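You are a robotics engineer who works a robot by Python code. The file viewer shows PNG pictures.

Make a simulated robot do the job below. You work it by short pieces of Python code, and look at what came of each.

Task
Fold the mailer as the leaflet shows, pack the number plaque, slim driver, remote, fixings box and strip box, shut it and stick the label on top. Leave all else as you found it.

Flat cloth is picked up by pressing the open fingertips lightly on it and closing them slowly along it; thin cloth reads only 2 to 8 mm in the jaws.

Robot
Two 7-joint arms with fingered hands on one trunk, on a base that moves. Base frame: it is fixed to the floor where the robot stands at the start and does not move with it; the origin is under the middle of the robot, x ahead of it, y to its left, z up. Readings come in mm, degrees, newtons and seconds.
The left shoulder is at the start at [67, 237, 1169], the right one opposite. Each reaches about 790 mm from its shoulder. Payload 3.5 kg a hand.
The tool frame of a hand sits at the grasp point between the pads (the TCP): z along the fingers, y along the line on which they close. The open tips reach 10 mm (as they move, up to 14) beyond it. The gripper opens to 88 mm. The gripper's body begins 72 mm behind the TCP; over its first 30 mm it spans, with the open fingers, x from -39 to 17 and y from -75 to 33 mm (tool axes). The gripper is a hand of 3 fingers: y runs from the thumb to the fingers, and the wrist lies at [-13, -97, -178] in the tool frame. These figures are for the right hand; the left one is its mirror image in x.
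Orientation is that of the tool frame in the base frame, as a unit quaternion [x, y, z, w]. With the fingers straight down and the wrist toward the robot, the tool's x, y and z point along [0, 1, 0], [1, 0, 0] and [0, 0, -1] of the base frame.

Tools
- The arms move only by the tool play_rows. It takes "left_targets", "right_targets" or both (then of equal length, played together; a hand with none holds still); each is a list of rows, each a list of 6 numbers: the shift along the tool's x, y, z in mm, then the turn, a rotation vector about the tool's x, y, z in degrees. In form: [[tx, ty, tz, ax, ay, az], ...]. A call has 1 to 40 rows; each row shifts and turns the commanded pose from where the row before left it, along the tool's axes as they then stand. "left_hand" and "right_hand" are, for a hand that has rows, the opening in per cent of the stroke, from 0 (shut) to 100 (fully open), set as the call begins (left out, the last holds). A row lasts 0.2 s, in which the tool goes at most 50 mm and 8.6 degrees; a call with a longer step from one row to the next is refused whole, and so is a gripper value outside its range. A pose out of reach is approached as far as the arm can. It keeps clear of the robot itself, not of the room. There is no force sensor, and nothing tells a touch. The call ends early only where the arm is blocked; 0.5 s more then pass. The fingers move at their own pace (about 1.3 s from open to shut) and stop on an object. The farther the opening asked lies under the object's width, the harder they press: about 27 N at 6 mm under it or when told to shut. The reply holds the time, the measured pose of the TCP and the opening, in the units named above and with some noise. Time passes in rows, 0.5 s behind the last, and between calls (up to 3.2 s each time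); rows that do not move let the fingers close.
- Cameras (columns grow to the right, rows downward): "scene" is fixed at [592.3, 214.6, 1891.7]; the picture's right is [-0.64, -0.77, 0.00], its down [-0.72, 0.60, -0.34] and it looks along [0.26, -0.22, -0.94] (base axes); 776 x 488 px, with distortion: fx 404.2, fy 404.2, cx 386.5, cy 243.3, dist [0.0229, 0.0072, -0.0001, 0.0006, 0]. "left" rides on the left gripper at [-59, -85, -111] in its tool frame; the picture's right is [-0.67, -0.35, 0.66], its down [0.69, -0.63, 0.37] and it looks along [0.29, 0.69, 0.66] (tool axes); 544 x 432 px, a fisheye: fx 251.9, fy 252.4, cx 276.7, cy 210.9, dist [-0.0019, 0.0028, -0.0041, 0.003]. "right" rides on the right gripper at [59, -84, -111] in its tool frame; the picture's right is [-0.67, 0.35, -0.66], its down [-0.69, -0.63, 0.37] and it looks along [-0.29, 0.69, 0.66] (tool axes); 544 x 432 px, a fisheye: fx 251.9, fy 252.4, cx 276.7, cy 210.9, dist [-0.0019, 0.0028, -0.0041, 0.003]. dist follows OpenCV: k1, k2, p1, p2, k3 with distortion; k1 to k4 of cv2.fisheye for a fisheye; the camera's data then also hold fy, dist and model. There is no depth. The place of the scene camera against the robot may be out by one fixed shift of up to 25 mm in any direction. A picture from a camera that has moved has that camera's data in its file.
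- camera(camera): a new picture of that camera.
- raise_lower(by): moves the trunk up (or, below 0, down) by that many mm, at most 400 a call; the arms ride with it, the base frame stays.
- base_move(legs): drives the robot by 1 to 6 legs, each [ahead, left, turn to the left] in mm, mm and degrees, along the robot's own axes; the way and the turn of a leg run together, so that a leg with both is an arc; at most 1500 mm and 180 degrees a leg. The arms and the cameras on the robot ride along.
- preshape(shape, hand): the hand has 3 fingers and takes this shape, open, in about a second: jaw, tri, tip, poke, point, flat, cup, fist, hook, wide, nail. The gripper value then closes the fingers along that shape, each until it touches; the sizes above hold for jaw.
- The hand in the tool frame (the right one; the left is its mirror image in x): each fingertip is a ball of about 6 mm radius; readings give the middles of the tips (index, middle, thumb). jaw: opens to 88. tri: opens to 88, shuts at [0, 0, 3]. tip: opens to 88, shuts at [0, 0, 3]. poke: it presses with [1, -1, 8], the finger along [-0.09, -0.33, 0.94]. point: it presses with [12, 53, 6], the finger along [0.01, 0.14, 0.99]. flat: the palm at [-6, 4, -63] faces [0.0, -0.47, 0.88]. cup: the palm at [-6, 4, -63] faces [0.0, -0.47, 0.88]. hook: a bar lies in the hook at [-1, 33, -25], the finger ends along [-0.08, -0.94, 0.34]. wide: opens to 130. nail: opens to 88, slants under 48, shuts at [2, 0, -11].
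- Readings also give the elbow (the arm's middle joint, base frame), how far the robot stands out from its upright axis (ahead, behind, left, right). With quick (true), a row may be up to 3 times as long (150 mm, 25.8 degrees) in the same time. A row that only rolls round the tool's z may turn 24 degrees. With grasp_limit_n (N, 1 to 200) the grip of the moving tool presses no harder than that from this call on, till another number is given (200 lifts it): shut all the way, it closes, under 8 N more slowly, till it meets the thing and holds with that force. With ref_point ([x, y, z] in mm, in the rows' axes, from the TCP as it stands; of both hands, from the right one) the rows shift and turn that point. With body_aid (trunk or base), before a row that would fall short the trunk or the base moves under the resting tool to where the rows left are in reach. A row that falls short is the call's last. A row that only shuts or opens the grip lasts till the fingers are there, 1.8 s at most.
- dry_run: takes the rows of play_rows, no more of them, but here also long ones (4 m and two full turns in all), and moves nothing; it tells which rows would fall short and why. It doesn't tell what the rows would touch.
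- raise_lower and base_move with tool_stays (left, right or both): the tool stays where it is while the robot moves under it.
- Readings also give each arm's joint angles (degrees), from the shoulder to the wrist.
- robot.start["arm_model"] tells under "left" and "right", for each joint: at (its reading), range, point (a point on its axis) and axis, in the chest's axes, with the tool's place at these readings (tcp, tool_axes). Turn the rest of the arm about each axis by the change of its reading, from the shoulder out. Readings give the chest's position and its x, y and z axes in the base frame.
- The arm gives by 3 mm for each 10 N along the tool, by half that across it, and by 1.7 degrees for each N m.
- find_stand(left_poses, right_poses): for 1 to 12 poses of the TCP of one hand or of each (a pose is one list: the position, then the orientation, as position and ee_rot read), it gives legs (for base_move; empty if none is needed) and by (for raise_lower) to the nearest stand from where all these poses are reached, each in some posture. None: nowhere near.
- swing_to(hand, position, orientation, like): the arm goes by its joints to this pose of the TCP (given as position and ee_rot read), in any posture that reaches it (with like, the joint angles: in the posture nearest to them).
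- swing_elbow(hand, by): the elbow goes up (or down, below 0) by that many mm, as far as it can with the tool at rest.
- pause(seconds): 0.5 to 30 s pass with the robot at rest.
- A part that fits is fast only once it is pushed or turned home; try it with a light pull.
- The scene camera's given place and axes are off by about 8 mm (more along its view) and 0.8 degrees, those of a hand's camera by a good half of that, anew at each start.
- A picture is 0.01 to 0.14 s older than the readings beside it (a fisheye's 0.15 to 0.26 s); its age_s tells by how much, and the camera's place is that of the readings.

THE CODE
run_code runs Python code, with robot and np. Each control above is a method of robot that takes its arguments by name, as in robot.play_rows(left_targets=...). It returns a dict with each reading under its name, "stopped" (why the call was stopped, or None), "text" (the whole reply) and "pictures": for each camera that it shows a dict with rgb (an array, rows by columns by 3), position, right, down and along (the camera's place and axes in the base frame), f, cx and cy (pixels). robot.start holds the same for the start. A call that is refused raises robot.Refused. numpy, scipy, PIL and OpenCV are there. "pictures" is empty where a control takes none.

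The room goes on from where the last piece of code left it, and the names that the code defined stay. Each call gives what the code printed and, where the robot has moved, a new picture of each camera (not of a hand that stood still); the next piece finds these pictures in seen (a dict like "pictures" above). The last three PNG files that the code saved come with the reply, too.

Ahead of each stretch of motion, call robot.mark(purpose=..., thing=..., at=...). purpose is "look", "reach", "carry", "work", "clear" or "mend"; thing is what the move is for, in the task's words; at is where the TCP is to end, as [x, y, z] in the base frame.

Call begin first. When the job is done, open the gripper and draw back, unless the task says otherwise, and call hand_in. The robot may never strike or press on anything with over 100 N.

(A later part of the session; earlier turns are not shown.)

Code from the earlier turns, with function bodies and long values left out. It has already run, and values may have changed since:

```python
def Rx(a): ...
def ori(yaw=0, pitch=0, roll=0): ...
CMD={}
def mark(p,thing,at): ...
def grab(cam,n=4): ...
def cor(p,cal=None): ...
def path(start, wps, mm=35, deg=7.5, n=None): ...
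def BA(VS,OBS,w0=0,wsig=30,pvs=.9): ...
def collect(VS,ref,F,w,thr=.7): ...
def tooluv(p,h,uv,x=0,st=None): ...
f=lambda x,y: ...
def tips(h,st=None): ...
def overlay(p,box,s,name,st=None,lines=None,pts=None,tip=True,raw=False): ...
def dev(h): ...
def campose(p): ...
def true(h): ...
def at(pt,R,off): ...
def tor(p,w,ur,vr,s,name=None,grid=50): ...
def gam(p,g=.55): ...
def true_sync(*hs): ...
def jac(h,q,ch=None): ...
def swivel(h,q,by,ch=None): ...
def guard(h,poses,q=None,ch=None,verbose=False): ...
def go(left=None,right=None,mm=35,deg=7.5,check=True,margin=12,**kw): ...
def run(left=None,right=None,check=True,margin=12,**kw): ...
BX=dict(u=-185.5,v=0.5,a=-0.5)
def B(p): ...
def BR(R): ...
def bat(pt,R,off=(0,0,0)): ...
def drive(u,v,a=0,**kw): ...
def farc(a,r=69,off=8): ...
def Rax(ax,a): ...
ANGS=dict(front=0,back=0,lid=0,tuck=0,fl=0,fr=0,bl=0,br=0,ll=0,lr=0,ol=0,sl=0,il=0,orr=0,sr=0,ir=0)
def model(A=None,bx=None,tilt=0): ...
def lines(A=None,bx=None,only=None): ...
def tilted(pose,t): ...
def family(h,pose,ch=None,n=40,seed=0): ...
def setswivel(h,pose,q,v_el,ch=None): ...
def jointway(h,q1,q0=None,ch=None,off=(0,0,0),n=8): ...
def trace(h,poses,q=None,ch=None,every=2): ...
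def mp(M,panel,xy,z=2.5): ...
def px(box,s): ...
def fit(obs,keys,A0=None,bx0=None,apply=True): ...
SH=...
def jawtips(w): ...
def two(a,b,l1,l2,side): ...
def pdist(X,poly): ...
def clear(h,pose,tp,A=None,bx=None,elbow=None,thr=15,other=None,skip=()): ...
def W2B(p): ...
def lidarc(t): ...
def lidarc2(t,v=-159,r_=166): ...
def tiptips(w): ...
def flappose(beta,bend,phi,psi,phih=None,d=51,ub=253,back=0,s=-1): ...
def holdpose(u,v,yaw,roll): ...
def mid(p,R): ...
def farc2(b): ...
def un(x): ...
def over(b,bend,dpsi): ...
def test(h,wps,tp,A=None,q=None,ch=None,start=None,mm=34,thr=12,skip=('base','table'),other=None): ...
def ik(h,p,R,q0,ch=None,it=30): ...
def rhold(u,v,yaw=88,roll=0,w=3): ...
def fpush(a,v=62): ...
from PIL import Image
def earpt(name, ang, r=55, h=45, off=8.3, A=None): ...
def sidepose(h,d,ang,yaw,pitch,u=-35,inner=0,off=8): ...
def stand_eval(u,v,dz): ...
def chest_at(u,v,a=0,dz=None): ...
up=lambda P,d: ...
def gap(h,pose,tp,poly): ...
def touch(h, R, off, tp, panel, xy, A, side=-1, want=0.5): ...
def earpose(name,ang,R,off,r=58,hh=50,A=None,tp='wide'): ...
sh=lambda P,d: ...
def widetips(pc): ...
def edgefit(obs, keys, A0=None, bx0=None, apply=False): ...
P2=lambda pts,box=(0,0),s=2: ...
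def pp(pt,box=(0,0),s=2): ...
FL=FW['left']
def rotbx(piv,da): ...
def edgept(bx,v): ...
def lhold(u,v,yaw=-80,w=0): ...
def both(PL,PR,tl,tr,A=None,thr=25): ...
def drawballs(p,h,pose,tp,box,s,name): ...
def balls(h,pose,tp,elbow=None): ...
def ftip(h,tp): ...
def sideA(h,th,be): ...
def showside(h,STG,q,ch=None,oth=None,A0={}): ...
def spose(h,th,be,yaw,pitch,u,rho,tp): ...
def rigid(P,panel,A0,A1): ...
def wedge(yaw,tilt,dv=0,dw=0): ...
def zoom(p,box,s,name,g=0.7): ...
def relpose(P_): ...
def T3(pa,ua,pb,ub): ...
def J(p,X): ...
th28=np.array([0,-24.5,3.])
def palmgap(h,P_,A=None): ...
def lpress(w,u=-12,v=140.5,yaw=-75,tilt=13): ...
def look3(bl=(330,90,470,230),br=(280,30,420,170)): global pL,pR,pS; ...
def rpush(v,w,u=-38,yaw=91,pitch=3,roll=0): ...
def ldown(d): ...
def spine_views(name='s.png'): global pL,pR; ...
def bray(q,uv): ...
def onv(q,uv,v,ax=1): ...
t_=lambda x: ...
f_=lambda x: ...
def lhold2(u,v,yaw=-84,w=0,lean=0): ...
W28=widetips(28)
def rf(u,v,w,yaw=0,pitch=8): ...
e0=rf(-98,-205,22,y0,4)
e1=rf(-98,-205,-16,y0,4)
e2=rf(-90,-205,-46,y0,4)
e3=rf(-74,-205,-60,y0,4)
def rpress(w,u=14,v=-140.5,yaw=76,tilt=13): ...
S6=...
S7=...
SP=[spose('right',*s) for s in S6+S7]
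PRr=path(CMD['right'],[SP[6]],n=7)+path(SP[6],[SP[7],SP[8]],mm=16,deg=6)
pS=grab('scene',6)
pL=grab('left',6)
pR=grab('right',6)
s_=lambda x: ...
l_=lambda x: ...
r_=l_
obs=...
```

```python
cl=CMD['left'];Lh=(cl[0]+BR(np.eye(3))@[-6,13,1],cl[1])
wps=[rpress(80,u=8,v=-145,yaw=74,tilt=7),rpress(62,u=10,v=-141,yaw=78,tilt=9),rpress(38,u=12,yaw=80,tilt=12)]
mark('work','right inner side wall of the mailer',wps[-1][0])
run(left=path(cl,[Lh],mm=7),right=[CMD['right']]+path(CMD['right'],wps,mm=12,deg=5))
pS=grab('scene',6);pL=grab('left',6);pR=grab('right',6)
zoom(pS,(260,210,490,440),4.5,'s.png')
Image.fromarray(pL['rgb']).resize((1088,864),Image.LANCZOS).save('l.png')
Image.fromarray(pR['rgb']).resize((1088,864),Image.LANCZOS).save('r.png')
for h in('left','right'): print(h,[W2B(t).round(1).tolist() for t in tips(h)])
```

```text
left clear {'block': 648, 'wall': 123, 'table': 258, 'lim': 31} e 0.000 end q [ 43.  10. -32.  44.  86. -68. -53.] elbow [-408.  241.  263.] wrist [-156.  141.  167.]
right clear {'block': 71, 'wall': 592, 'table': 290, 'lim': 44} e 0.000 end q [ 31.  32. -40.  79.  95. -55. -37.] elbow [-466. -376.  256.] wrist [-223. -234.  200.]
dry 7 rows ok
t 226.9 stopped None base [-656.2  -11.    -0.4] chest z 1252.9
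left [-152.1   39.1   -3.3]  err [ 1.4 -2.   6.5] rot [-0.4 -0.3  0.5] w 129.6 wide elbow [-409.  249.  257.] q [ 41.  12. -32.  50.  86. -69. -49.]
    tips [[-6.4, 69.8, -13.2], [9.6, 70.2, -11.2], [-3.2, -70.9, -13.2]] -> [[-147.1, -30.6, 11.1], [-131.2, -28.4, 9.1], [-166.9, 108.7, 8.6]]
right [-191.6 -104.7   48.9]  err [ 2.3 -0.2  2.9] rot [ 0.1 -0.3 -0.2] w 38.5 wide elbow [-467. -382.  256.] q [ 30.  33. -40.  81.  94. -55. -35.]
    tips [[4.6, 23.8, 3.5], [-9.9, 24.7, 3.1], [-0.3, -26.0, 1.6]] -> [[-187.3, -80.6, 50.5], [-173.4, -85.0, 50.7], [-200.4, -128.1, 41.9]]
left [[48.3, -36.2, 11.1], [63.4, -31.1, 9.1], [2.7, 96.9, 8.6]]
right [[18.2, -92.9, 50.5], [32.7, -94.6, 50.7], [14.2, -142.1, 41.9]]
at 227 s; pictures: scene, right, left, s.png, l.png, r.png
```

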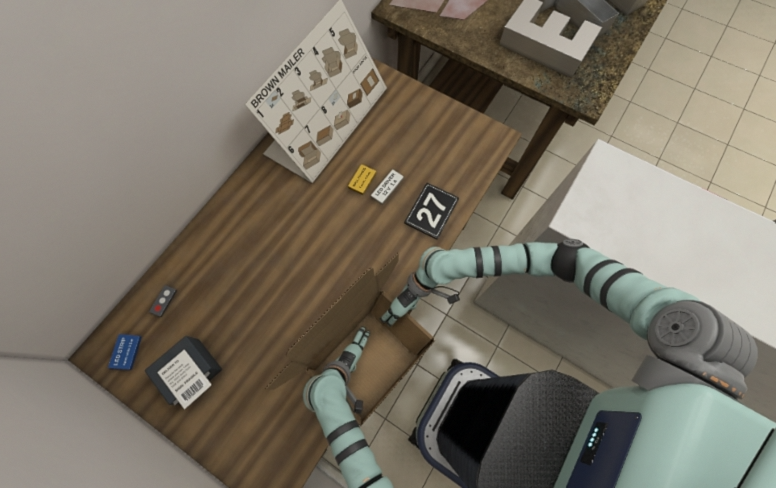

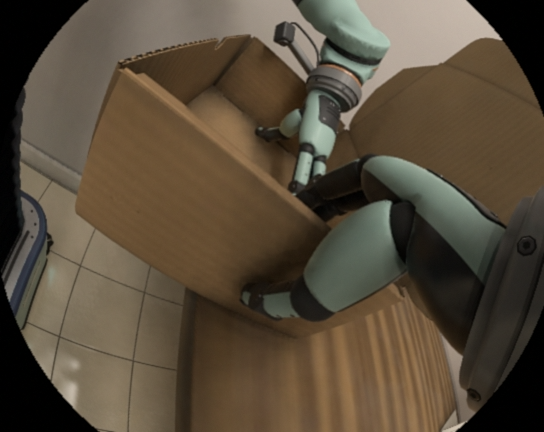

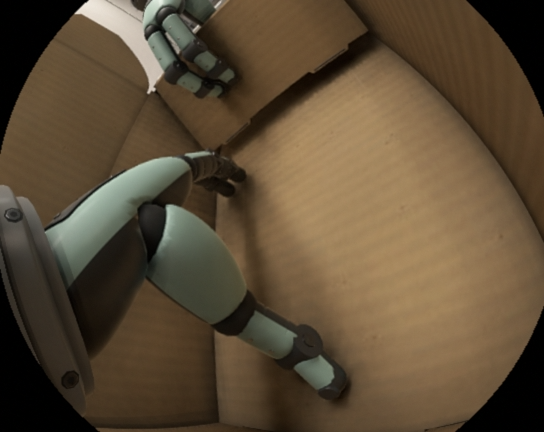

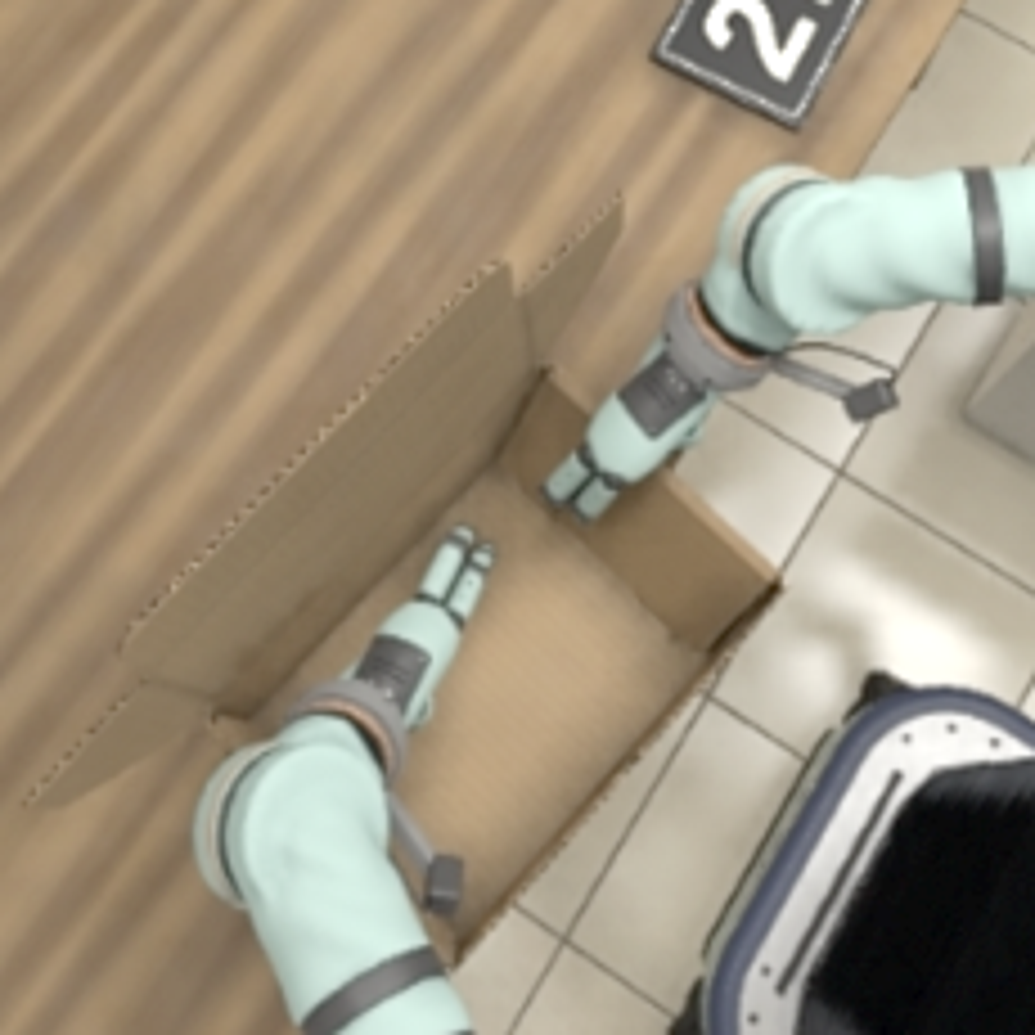

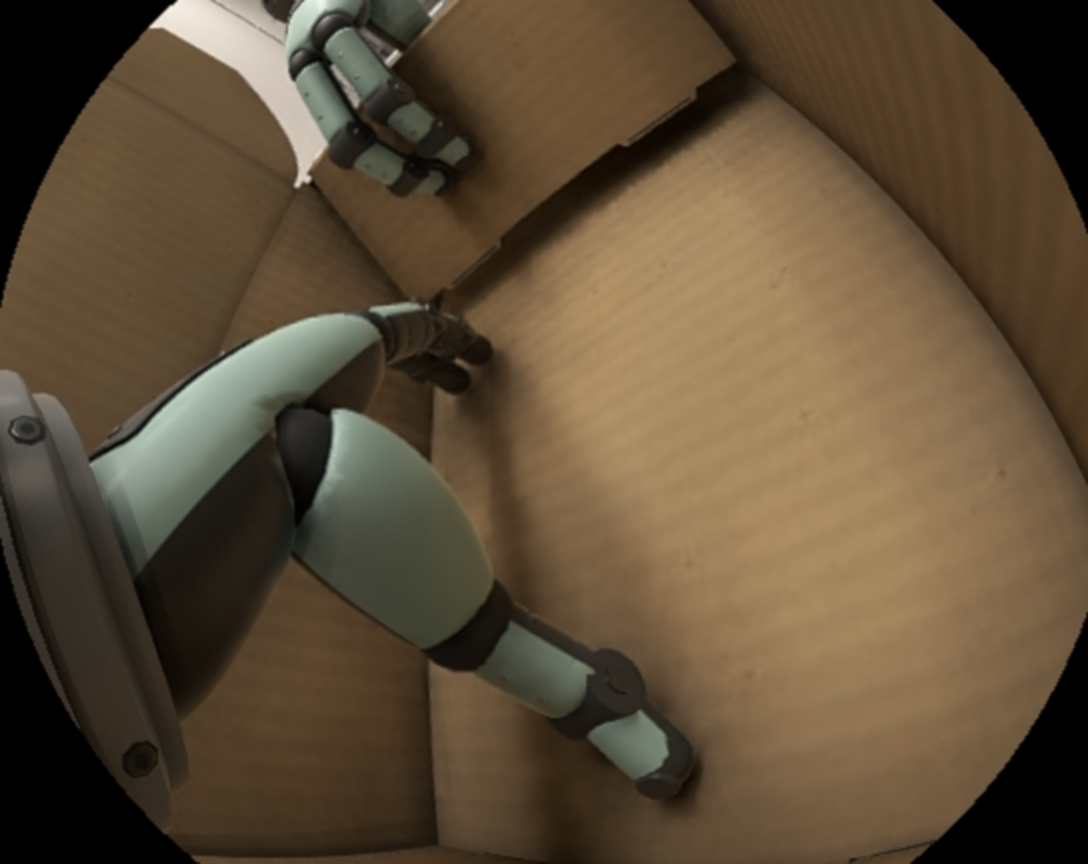

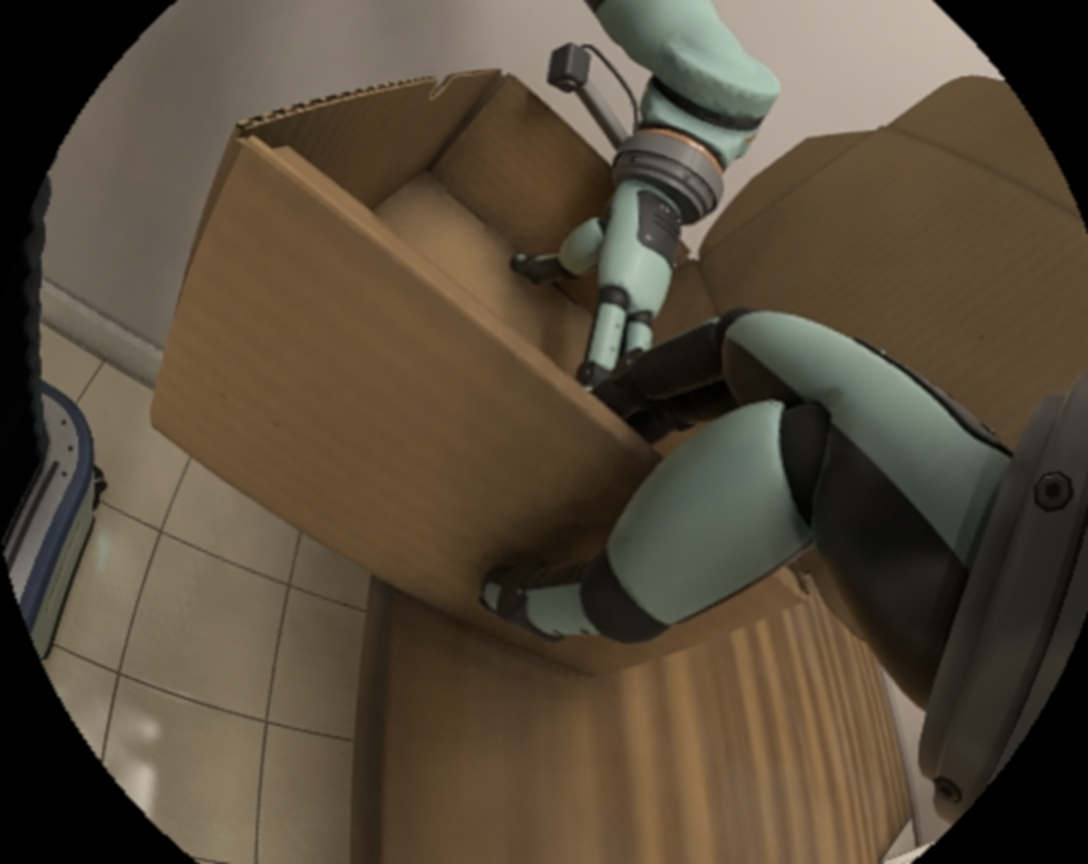

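```python
s_=lambda x:pp(x,(260,210),4.5);l_=lambda x:pp(x,(0,0),2);r_=l_
obs=[(pS,'ir',(-81,-314),s_((707,652))),(pS,'lid',(343.5,122),s_((147,682))),(pS,'lid',(343.5,-122),s_((518,298))),(pS,'front',(-174,-129.5),s_((781,588))),
(pL,'base',(86.5,125),l_((438,846))),(pL,'back',(174.5,-129.5),l_((303,187))),(pL,'ir',(-81,-314),l_((735,63))),
(pR,'orr',(-87,-221),r_((246,138))),(pR,'orr',(-87,-133),r_((151,424))),(pR,'orr',(87,-133),r_((592,676))),(pR,'front',(-174,-129.5),r_((238,125))),(pR,'front',(-174,129.5),r_((500,70))),(pR,'base',(-86.5,127),r_((430,172)))]
A_,b_=fit(obs,['u','v','a','front','back','lid','orr','ir'],A0=dict(orr=90,sr=88,ir=60),apply=True)
for h in('left','right'): print(h,[W2B(t).round(1).tolist() for t in tips(h)])
def lpush(v,w,u=-28,yaw=-98,pitch=4.5,roll=0): return bat([u,v,w],ori(yaw,pitch,roll),FL)
Rf=rpress(26,u=14,yaw=80,tilt=12);OR=balls('right',Rf,W28)
wps=[lpush(-55,17,u=5,yaw=-88),lpush(-78,17),lpush(-121,16)]
for p_ in wps: print([W2B(p_[0]+p_[1]@(np.array(t)*[-1,1,1])).round(1).tolist() for t in SH['wide']])
test('left',wps,'wide',A=dict(ir=88),other=OR,thr=16,mm=10)
print(clear('right',Rf,W28,thr=8),palmgap('right',Rf))
```

```text
{'u': -187.1, 'v': 12.9, 'a': -10.9, 'front': 85.3, 'back': 83.2, 'lid': 8.6, 'orr': 88.9, 'ir': 63.1} res [ 0.5 -1.5  0.4 -0.7  2.  -1.   1.6  0.1  0.8 -0.4 -0.9 -0.4  1.4 -2.3  0.6  2.9  0.7 -1.5  0.1 -0.1 -0.1 -0.1  1.1  0.2 -3.3 -0.3]
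left [[47.5, -35.2, 11.1], [62.7, -30.0, 9.1], [1.8, 97.9, 8.6]]
right [[17.5, -91.9, 50.5], [31.9, -93.6, 50.7], [13.6, -141.0, 41.9]]
[[-2.1, -55.2, 17.9], [12.1, -54.8, 16.1], [-2.3, 85.3, 6.9]]
[[-35.0, -76.9, 17.9], [-21.0, -79.1, 16.1], [-10.8, 61.4, 6.9]]
[[-35.0, -119.9, 16.9], [-21.0, -122.1, 15.1], [-10.8, 18.4, 5.9]]
11 rows {'cam/fl': 13, 'flange/bl': 12, 'flange/ol': 13, 'cam/il': 10, 'flange/il': 9, 'cam/ol': 14, 'middle/fr': -7, 'index/ir': -6, 'middle/ir': -7, 'index/fr': -4, 'index/orr': 5, 'middle/orr': 3}
left clear {'block': 616, 'wall': 121, 'table': 255, 'lim': 25} e 0.001 end q [ 45.   3. -35.  42.  96. -83. -66.] elbow [-406.  200.  264.] wrist [-170.   66.  169.]
{'palm/br': 5, 'palm/orr': 2, 'thumb/orr': 1, 'thumbbase/orr': -1, 'palm/ir': 1, 'index/ir': -4, 'middle/ir': -6, 'thumbbase/ir': 5} [(2.4, [-21.0, 8.0, -58.0]), (6.5, [-21.0, -3.0, -59.0])]
at 227 s; pictures: none, as the robot has not moved
```

```python
def lpush(v,w,u=-28,yaw=-98,wt=2.5): return bat([u,v,w],ori(yaw,np.degrees(np.arcsin((w-wt+1.3)/141))),FL)
wps=[lpush(-58,18,u=6,yaw=-88)+(24,),lpush(-82,20)+(20,),lpush(-104,17)+(11,),lpush(-120.5,15)+(5.5,)]
mark('work','tabs of the right side wall into their slots',wps[-1][0])
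run(left=path(CMD['left'],wps,deg=6),right=path(CMD['right'],[Rf],mm=5))
pS=grab('scene',6);pL=grab('left',10);pR=grab('right',8)
Image.fromarray(pL['rgb']).resize((1088,864),Image.LANCZOS).save('l.png')
Image.fromarray(pR['rgb']).resize((1088,864),Image.LANCZOS).save('r.png');zoom(pL,(180,30,330,220),5.5,'s.png',g=.8)
for h in('left','right'): print(h,[W2B(t).round(1).tolist() for t in tips(h)])
```

```text
left clear {'block': 614, 'wall': 122, 'table': 255, 'lim': 25} e 0.001 end q [ 45.   3. -34.  40.  97. -83. -68.] elbow [-405.  198.  265.] wrist [-169.   70.  164.]
right clear {'block': 73, 'wall': 607, 'table': 286, 'lim': 54} e 0.001 end q [ 30.  31. -40.  77.  96. -55. -39.] elbow [-465. -372.  251.] wrist [-221. -235.  188.]
dry 10 rows ok
t 229.4 stopped None base [-656.2  -10.9   -0.4] chest z 1254.0
left [-213.3  -34.6    5.9]  err [ 4.  -0.5  9.1] rot [-1.7 -0.1  0.2] w 129.2 wide elbow [-408.  209.  259.] q [ 44.   4. -33.  45.  98. -85. -66.]
    tips [[-6.4, 69.8, -13.2], [7.9, 67.7, -10.1], [-0.9, -70.6, -12.5]] -> [[-241.3, -96.5, 27.7], [-227.1, -99.5, 24.5], [-191.2, 33.6, 9.4]]
right [-189.3 -109.7   34.4]  err [ 2.1 -3.8  0.4] rot [-0.3  0.  -0.2] w 41.5 wide elbow [-467. -374.  250.] q [ 30.  32. -40.  78.  96. -55. -39.]
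    tips [[4.6, 23.8, 3.5], [-9.4, 24.4, 2.4], [-2.8, -30.8, 2.3]] -> [[-185.0, -85.6, 35.9], [-171.8, -90.3, 36.6], [-197.5, -138.4, 25.9]]
left [[-32.5, -117.6, 27.7], [-18.1, -117.9, 24.5], [-8.0, 19.5, 9.4]]
right [[20.7, -96.4, 35.9], [34.5, -98.5, 36.6], [18.3, -150.5, 25.9]]
at 229 s; pictures: scene, right, left, l.png, r.png, s.png
```

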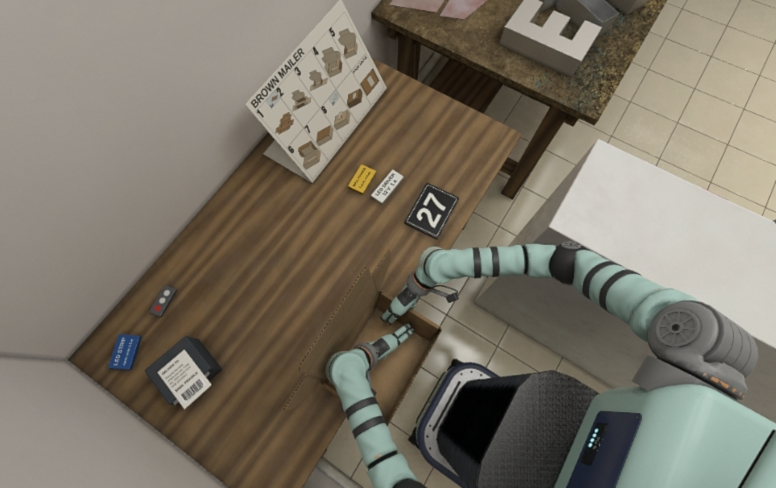

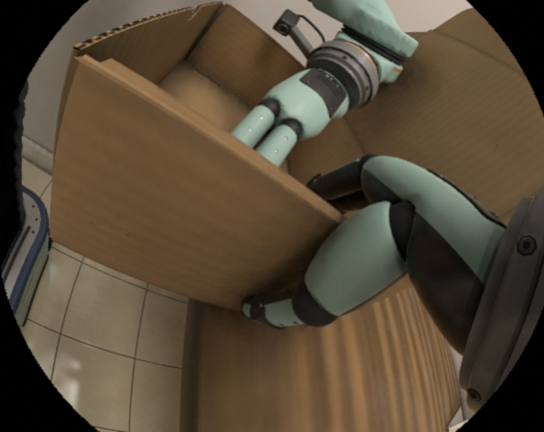

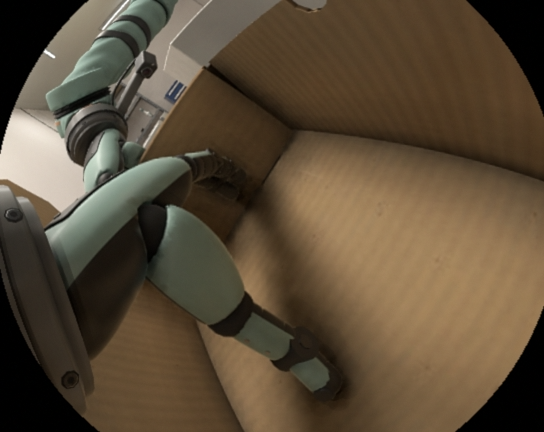

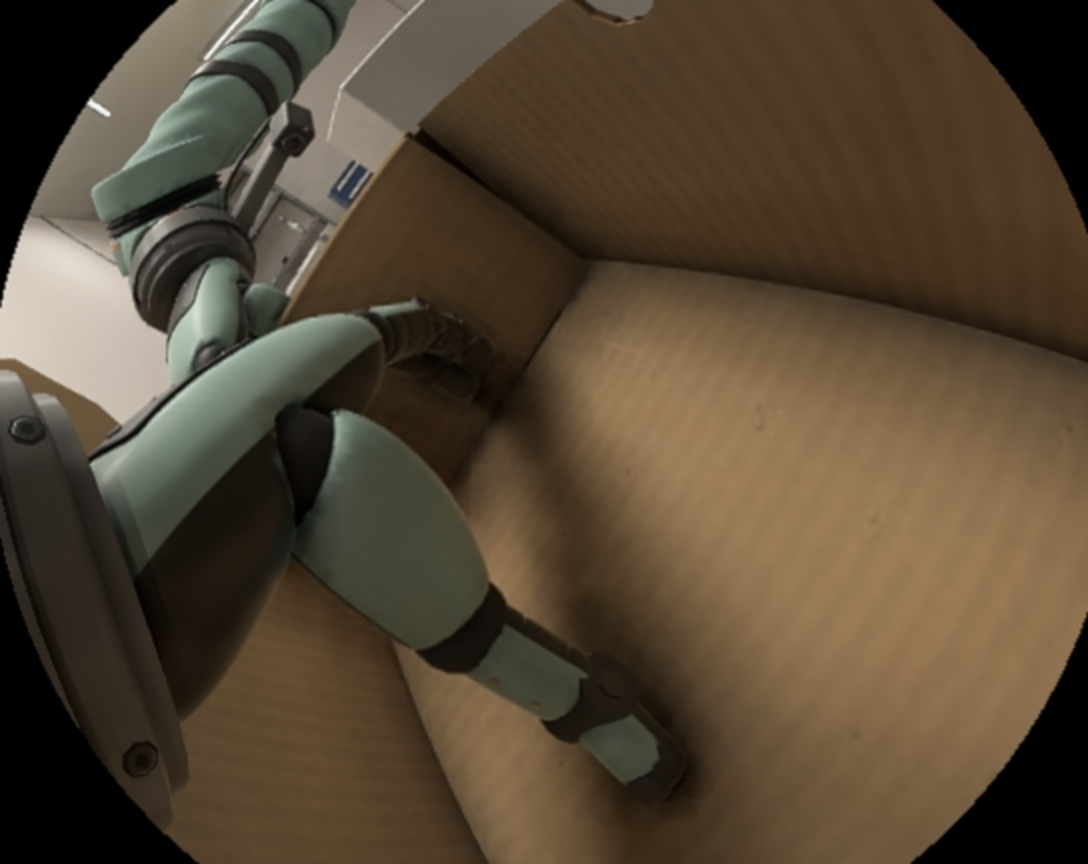

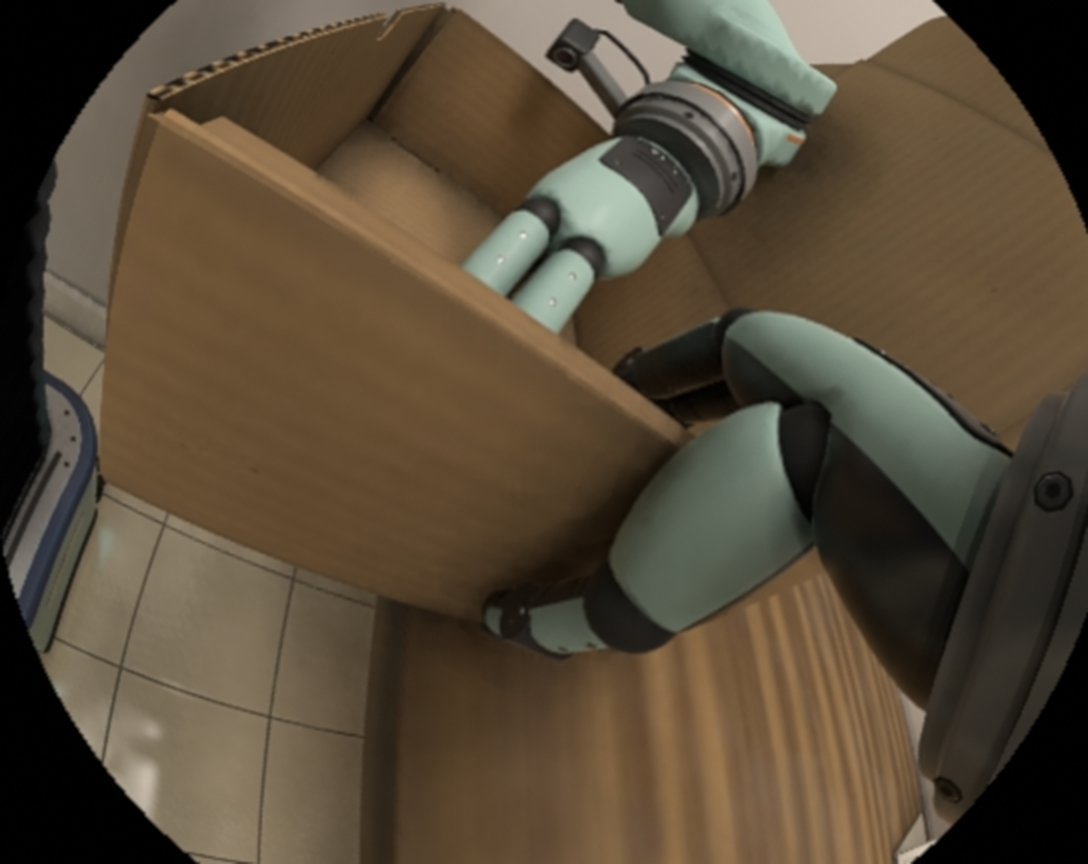

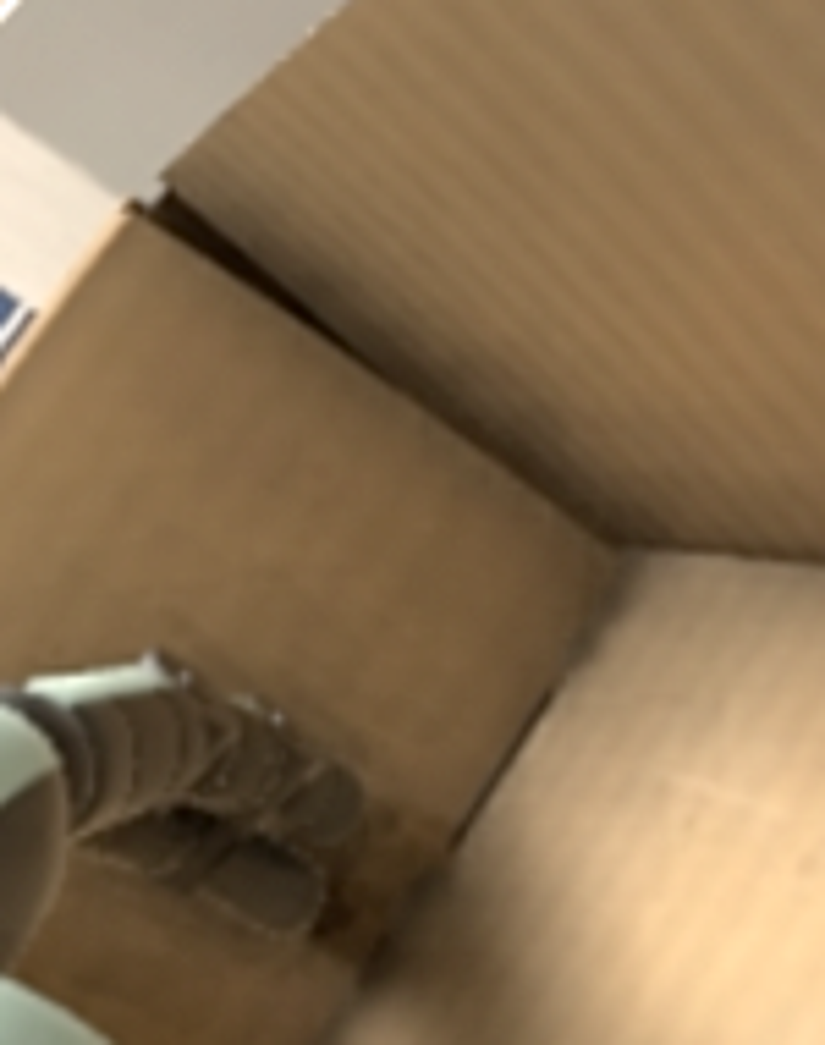

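```python
zoom(pS,(260,210,490,440),4.5,'s.png')
obs=[(pL,'base',(-86.5,-124),l_((590,261))),(pL,'front',(-174,-129.5),l_((418,124))),(pL,'front',(-174,-11),l_((575,2))),
(pR,'orr',(-87,-221),r_((165,111))),(pR,'orr',(-87,-133),r_((103,479))),(pR,'front',(-174,-129.5),r_((150,96))),(pR,'front',(-174,129.5),r_((444,5))),(pR,'base',(-86.5,127),r_((370,120)))]
A_,b_=fit(obs,['u','v','a','front','orr','t'],A0=dict(orr=90,sr=88,ir=85),apply=True)
for h in('left','right'): print(h,[W2B(t).round(1).tolist() for t in tips(h)])
overlay(pL,(100,0,544,432),2.2,'l.png',lines=[v for k,v in model().items() if k[0]!='T'])
overlay(pR,(30,0,474,432),2.2,'r.png',lines=[v for k,v in model().items() if k[0]!='T'])
```

```text
{'u': -212.0, 'v': 0.3, 'a': 0.0, 'front': 86.5, 'orr': 90.4, 't': 0.5} res [-7.8 -2.2  1.6 -0.3 -0.1 -2.1  0.4  1.  -0.9 -1.9 -0.   1.5  1.3  0.6 -3.2  1.1]
left [[-29.3, -96.7, 27.7], [-15.2, -99.7, 24.5], [20.8, 33.3, 9.4]]
right [[26.9, -85.9, 35.9], [40.2, -90.6, 36.6], [14.4, -138.7, 25.9]]
at 229 s; pictures: s.png, l.png, r.png
```

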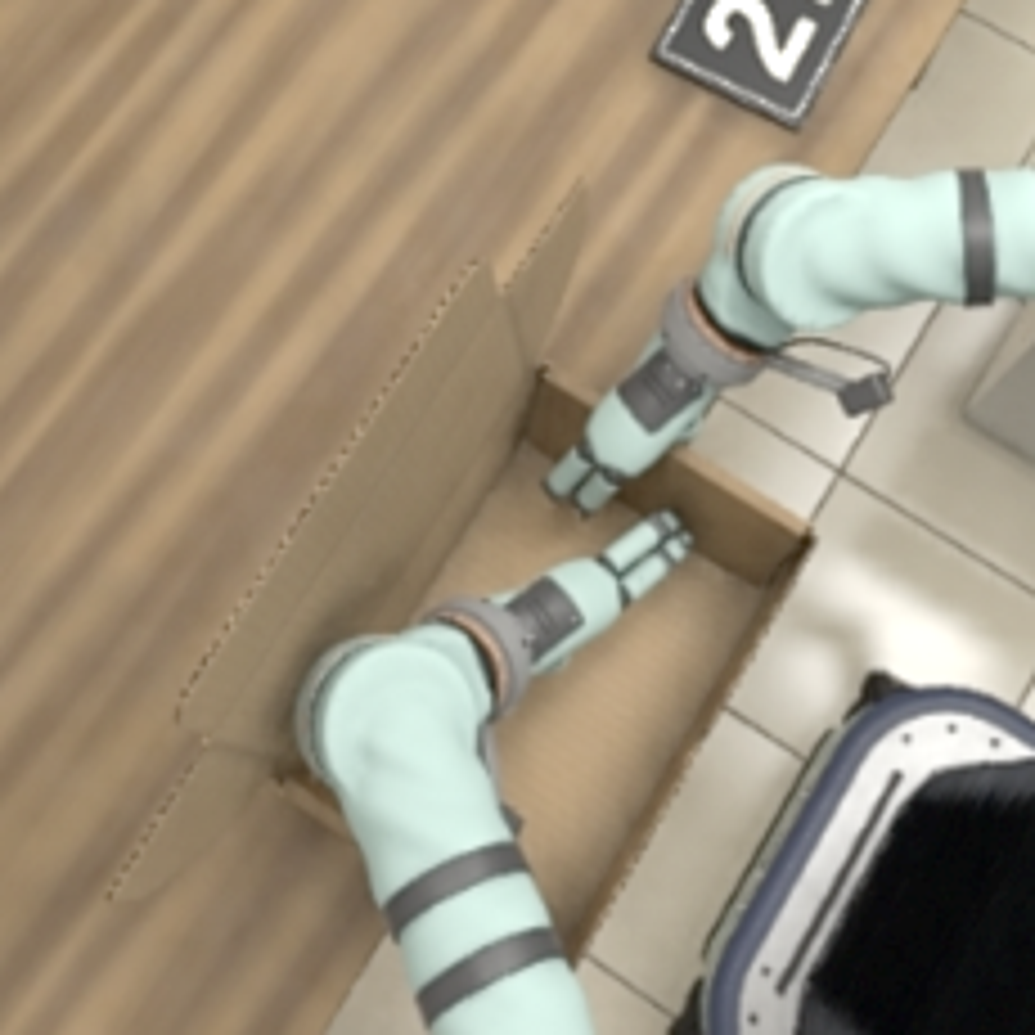

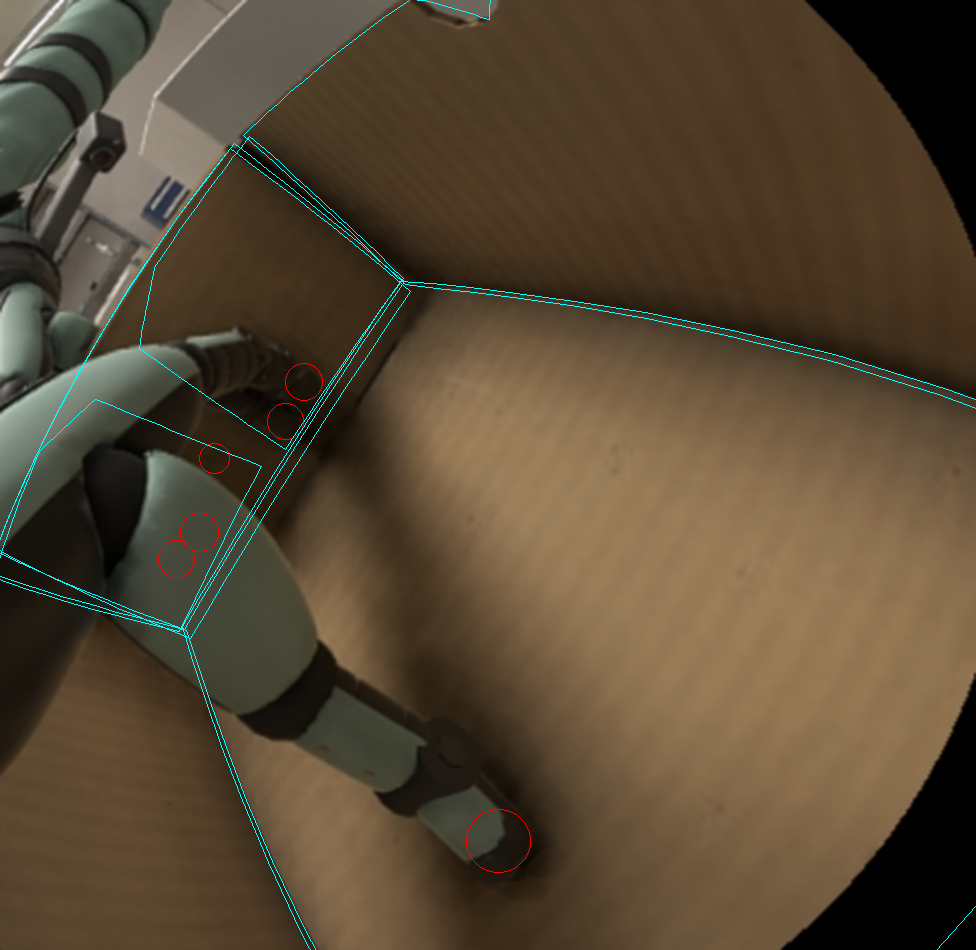

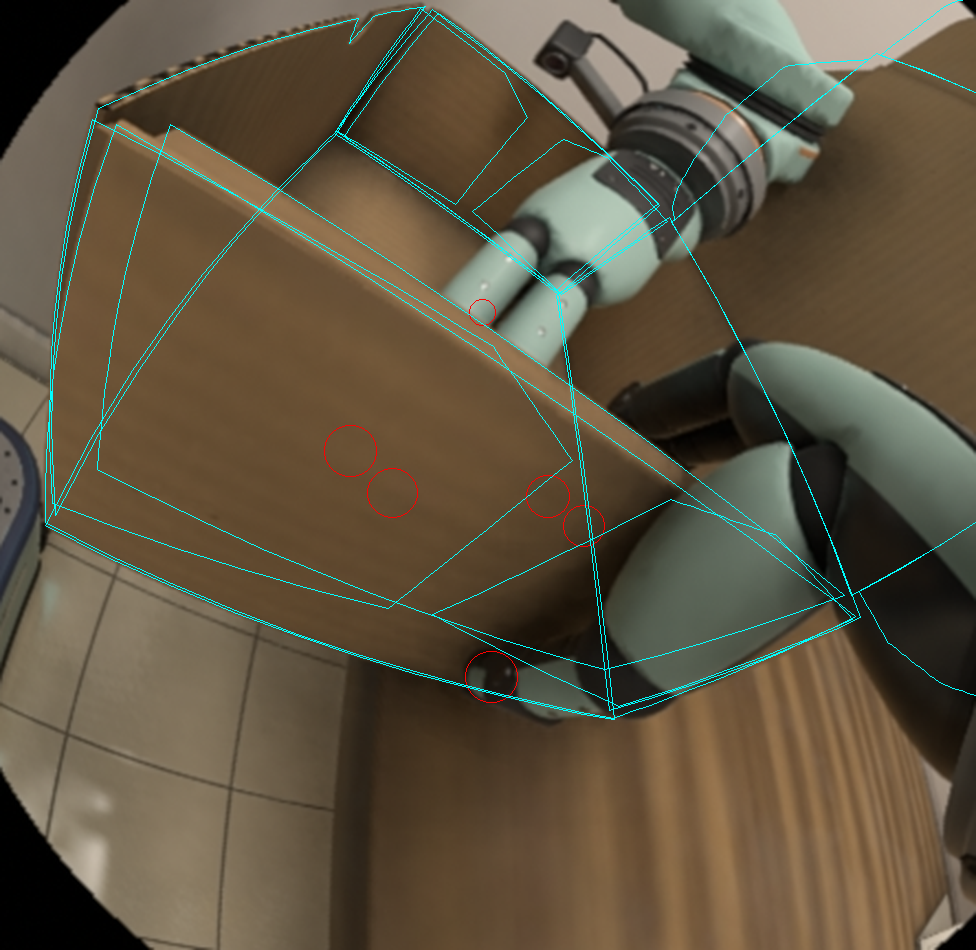

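```python
BX.update(t=0);ANGS.update(sr=97,ir=67)
cr=CMD['right'];thR=W2B(cr[0]+cr[1]@th28);cl=CMD['left'];fl_=W2B(cl[0]+cl[1]@FL);print(thR,fl_)
def rw(yaw,dw=0,dv=0,du=0): return bat(thR+[du,dv,dw],Rx(11)@ori(yaw,0),th28)
Rw=[rw(62,2),rw(50,5)]
Lw=[lpush(-103,28,u=-16,yaw=-104,wt=3),lpush(-116,31,u=-9,yaw=-99,wt=3)]
print([W2B(Rw[-1][0]+Rw[-1][1]@np.array(t)).round().tolist() for t in W28])
PLl=path(cl,Lw,mm=6,n=6);PRr=path(cr,Rw,deg=4,n=6)
both(PLl,PRr,'wide',W28);print(clear('left',Lw[-1],'wide',thr=12),clear('right',Rw[-1],W28,thr=8));guard('right',PRr);guard('left',PLl)
```

```text
[  12.02886961 -127.98953788   26.        ] [ -25.42129658 -100.39451926   15.        ]
[[39.0, -88.0, 39.0], [50.0, -97.0, 37.0], [12.0, -128.0, 32.0]]
hands (5, 5, 'middle', 'thumb')
{'thumb/base': -7, 'wrist/lid': 0, 'index/fr': 0, 'middle/fr': -2, 'middle/br': 3, 'index/orr': 10, 'middle/orr': 7, 'index/ir': -7, 'middle/ir': -7, 'thumb/table': -4} {'palm/br': 4, 'thumb/br': -1, 'thumbbase/br': 3, 'palm/orr': 6, 'thumb/orr': -8, 'thumbbase/orr': -10, 'palm/ir': 6, 'middle/ir': 6, 'thumb/ir': -1, 'thumbbase/ir': -4}
right clear {'block': 70, 'wall': 597, 'table': 287, 'lim': 54} e 0.000 end q [ 29.  32. -41.  82.  77. -49.  -9.] elbow [-474. -378.  250.] wrist [-237. -225.  196.]
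left clear {'block': 616, 'wall': 159, 'table': 256, 'lim': 25} e 0.000 end q [ 41.   3. -31.  45.  96. -77. -65.] elbow [-420.  206.  252.] wrist [-180.   79.  159.]
at 229 s; pictures: none, as the robot has not moved
```

```python
mark('work','tabs of the right side wall into their slots',Lw[-1][0])
run(left=PLl,right=PRr)
pS=grab('scene',6);pL=grab('left',10);pR=grab('right',8)
Image.fromarray(pL['rgb']).resize((1088,864),Image.LANCZOS).save('l.png')
Image.fromarray(pR['rgb']).resize((1088,864),Image.LANCZOS).save('r.png');zoom(pS,(260,210,490,440),4.5,'s.png')
for h in('left','right'): print(h,[W2B(t).round(1).tolist() for t in tips(h)])
```

```text
left clear {'block': 616, 'wall': 159, 'table': 256, 'lim': 25} e 0.000 end q [ 41.   3. -31.  45.  96. -77. -65.] elbow [-420.  206.  252.] wrist [-180.   79.  159.]
right clear {'block': 70, 'wall': 597, 'table': 287, 'lim': 54} e 0.000 end q [ 29.  32. -41.  82.  77. -49.  -9.] elbow [-474. -378.  250.] wrist [-237. -225.  196.]
dry 6 rows ok
t 231.1 stopped None base [-656.2  -10.9   -0.4] chest z 1255.2
left [-210.2  -47.7   12.4]  err [2.7 1.9 7.2] rot [ 0.1 -0.6 -0.6] w 130.1 wide elbow [-425.  214.  249.] q [ 40.   4. -31.  50.  96. -78. -62.]
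    tips [[-6.4, 69.8, -13.2], [8.1, 69.7, -10.7], [-0.4, -72.2, -12.6]] -> [[-227.7, -111.3, 39.5], [-213.5, -114.1, 37.2], [-198.4, 24.6, 9.9]]
right [-179.3 -116.1   37.1]  err [ 4.8 -6.3 -0.5] rot [-0.2 -0.1  0.1] w 35.8 wide elbow [-470. -383.  252.] q [ 29.  33. -42.  83.  78. -48. -10.]
    tips [[4.6, 23.8, 3.5], [-9.4, 24.4, 2.4], [-3.9, -24.5, 1.9]] -> [[-167.6, -94.6, 37.6], [-156.5, -103.2, 37.1], [-192.0, -136.7, 31.2]]
left [[-15.8, -111.5, 39.5], [-1.6, -114.4, 37.2], [13.6, 24.3, 9.9]]
right [[44.3, -94.9, 37.6], [55.5, -103.5, 37.1], [19.9, -137.0, 31.2]]
at 231 s; pictures: scene, right, left, l.png, r.png, s.png
```

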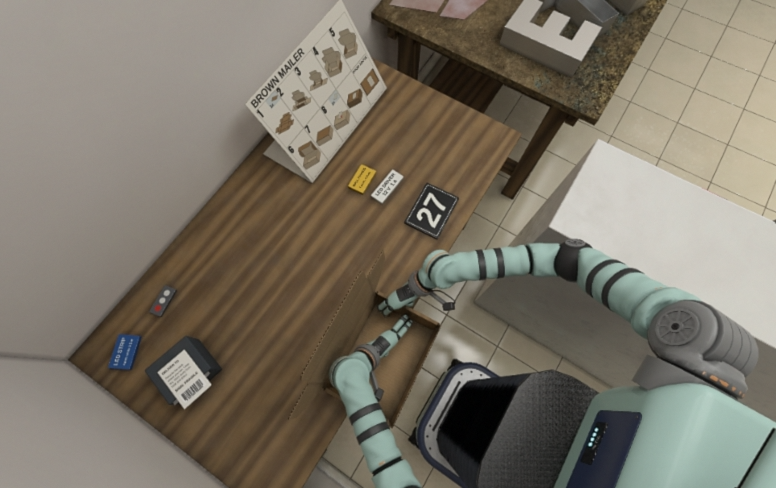

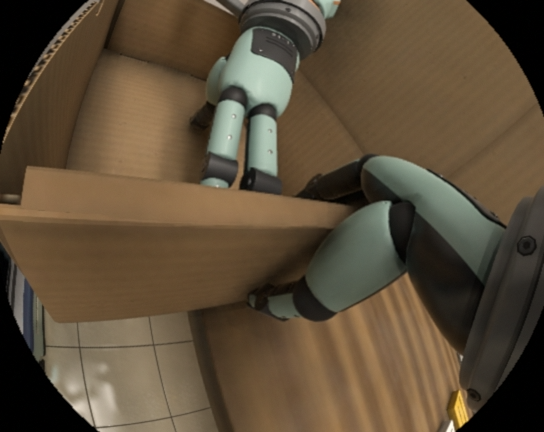

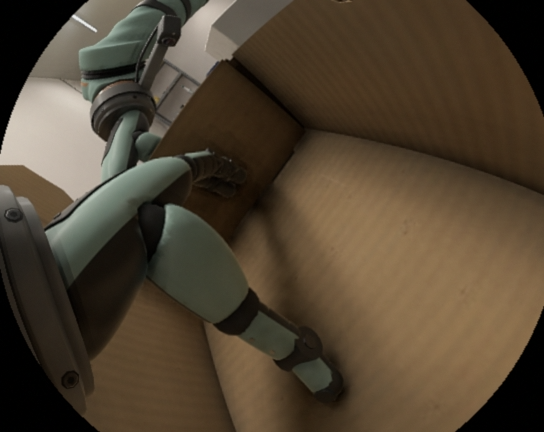

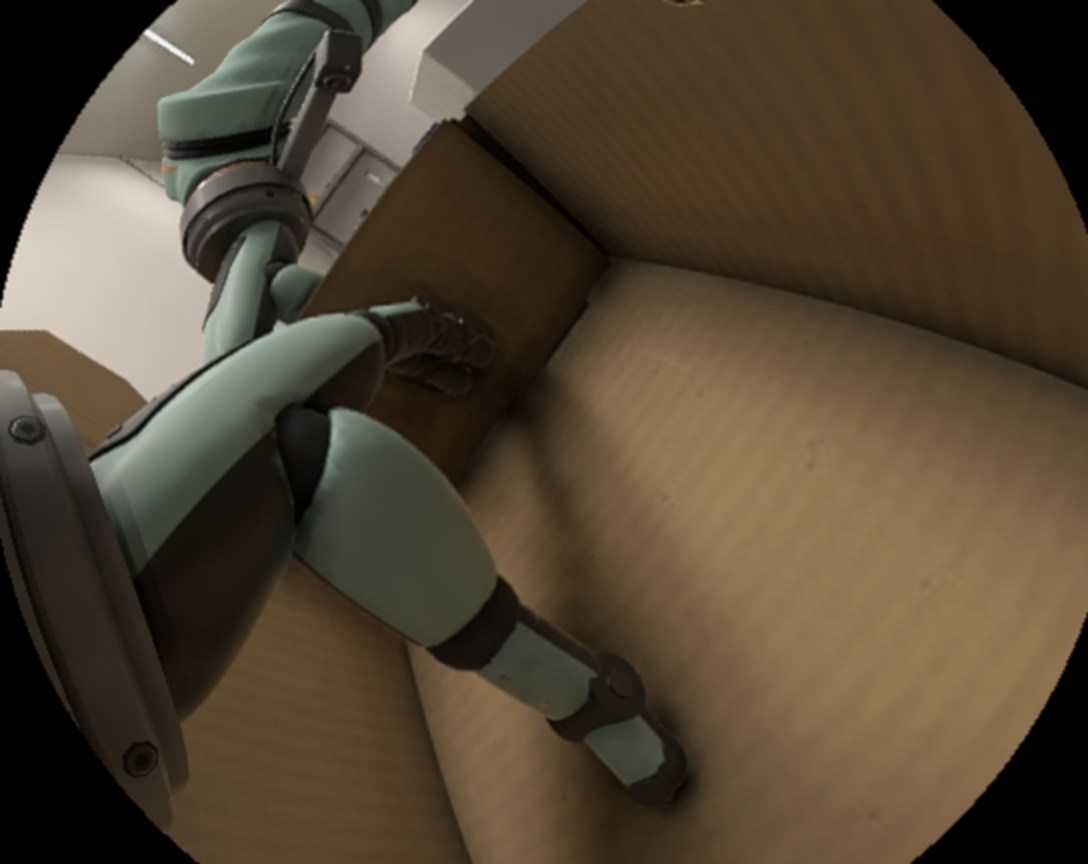

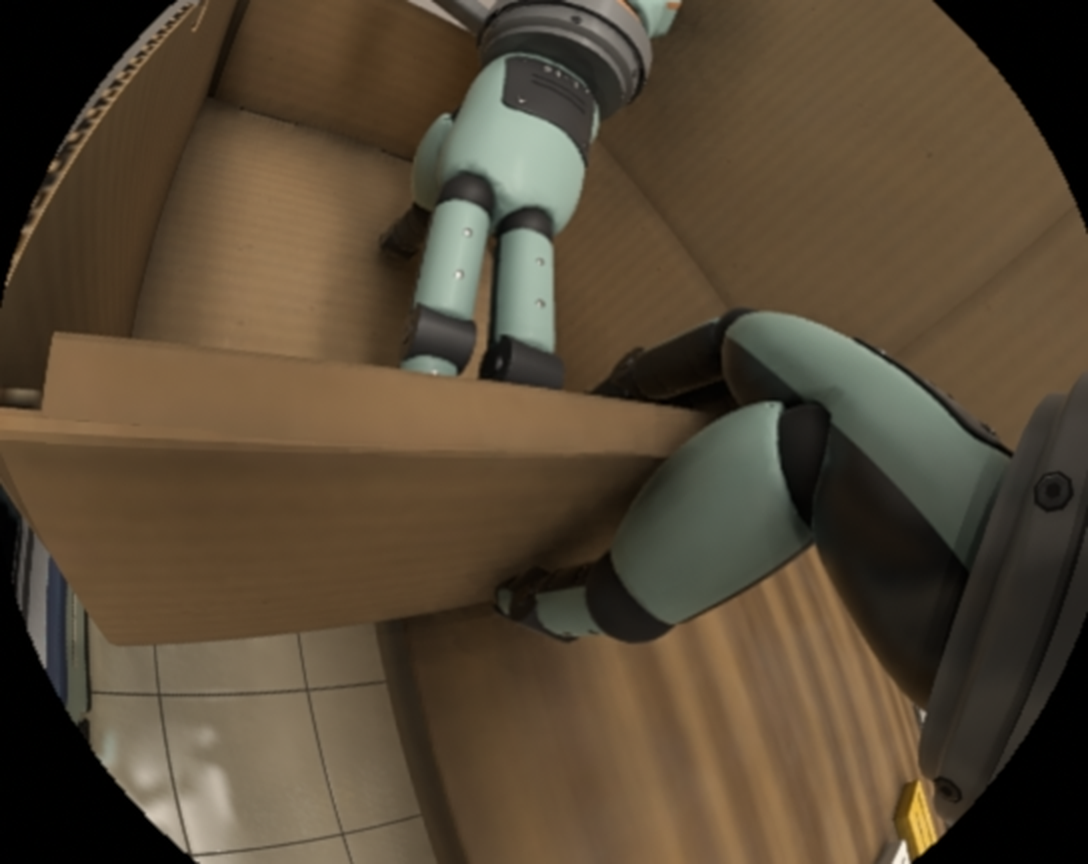

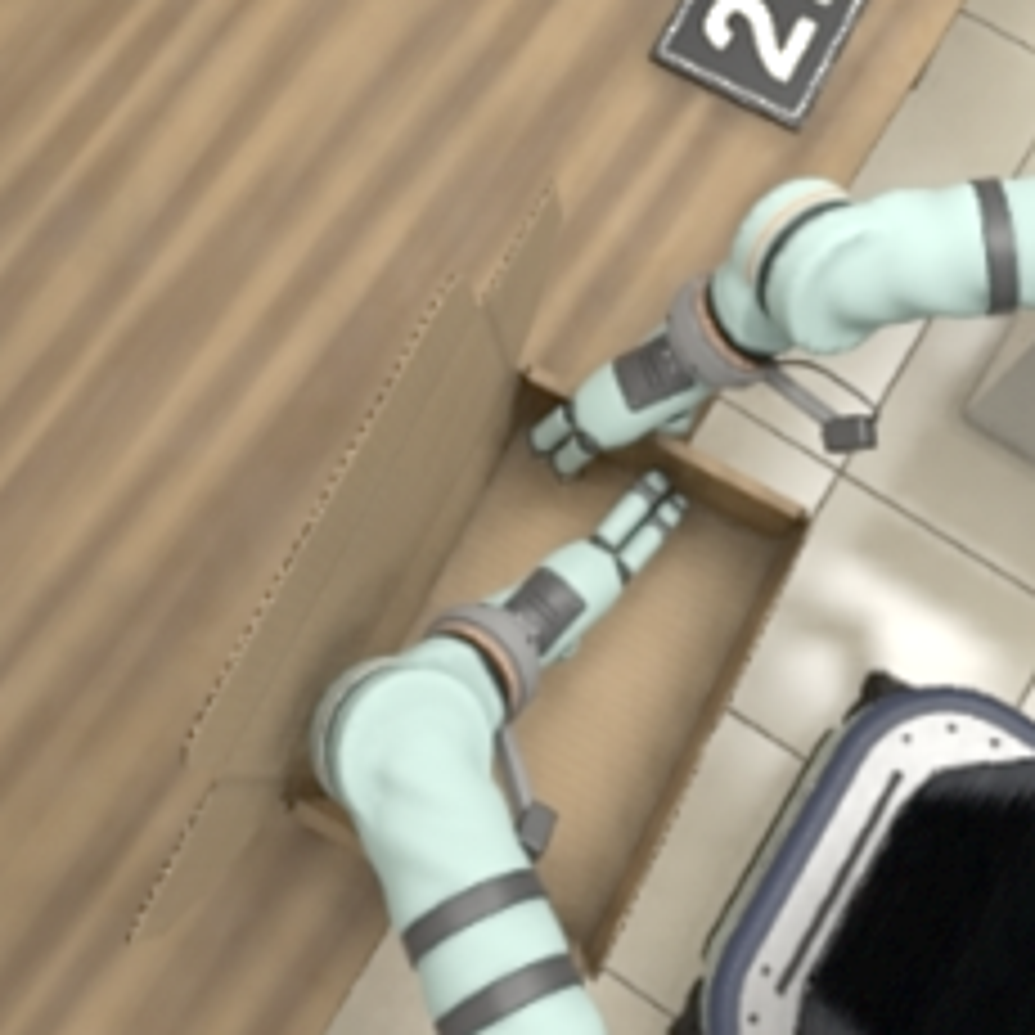

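```python
pL=grab('left',12)
obs=[(pL,'front',(-174,-129.5),l_((466,115))),(pR,'orr',(-87,-133),r_((112,645))),(pR,'base',(-86.5,125),r_((207,97))),
(pS,'front',(-174,-129.5),s_((808,518))),(pS,'front',(-174,129.5),s_((597,976))),(pS,'back',(174.5,-129.5),s_((522,368))),(pS,'back',(174.5,129.5),s_((287,805))),(pR,'ir',(-83,-228.5),r_((55,336)))]
A_,b_=fit(obs,['u','v','a','front','back','orr'],A0=dict(orr=90,sr=92,ir=85),apply=True)
for h in('left','right'): print(h,[W2B(t).round(1).tolist() for t in tips(h)])
q=cor(pL);print('foot corner',onv(q,l_((611,258)),3,2),'tab',onv(q,l_((588,300)),3,2))
slot=[B(x) for x in[(-63,-123,2.5),(-29,-123,2.5),(-29,-126,2.5),(-63,-126,2.5),(-63,-123,2.5)]]
overlay(pL,(200,40,340,230),5.5,'l.png',lines=[slot,model()['base'],model()['front']],tip=False)
zoom(pL,(240,110,330,220),9,'s.png',g=.6)
overlay(pR,(0,0,444,432),2.2,'r.png',lines=[v for k,v in model().items() if k[0]!='T'])
```

```text
{'u': -217.3, 'v': -0.2, 'a': 5.0, 'front': 88.8, 'back': 85.3, 'orr': 96.2} res [ 2.1  0.8 -3.  -0.5 -6.2  1.4  0.4 -0.3 -0.5 -0.4 -0.   0.1  0.5 -1.2  0.7  0.2]
left [[-20.0, -109.8, 39.5], [-6.0, -113.8, 37.2], [21.0, 23.1, 9.9]]
right [[41.4, -98.4, 37.6], [51.7, -107.9, 37.1], [13.4, -138.2, 31.2]]
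foot corner [ -83.4 -139.     3. ] tab [ -60.8 -132.2    3. ]
at 231 s; pictures: l.png, s.png, r.png
```

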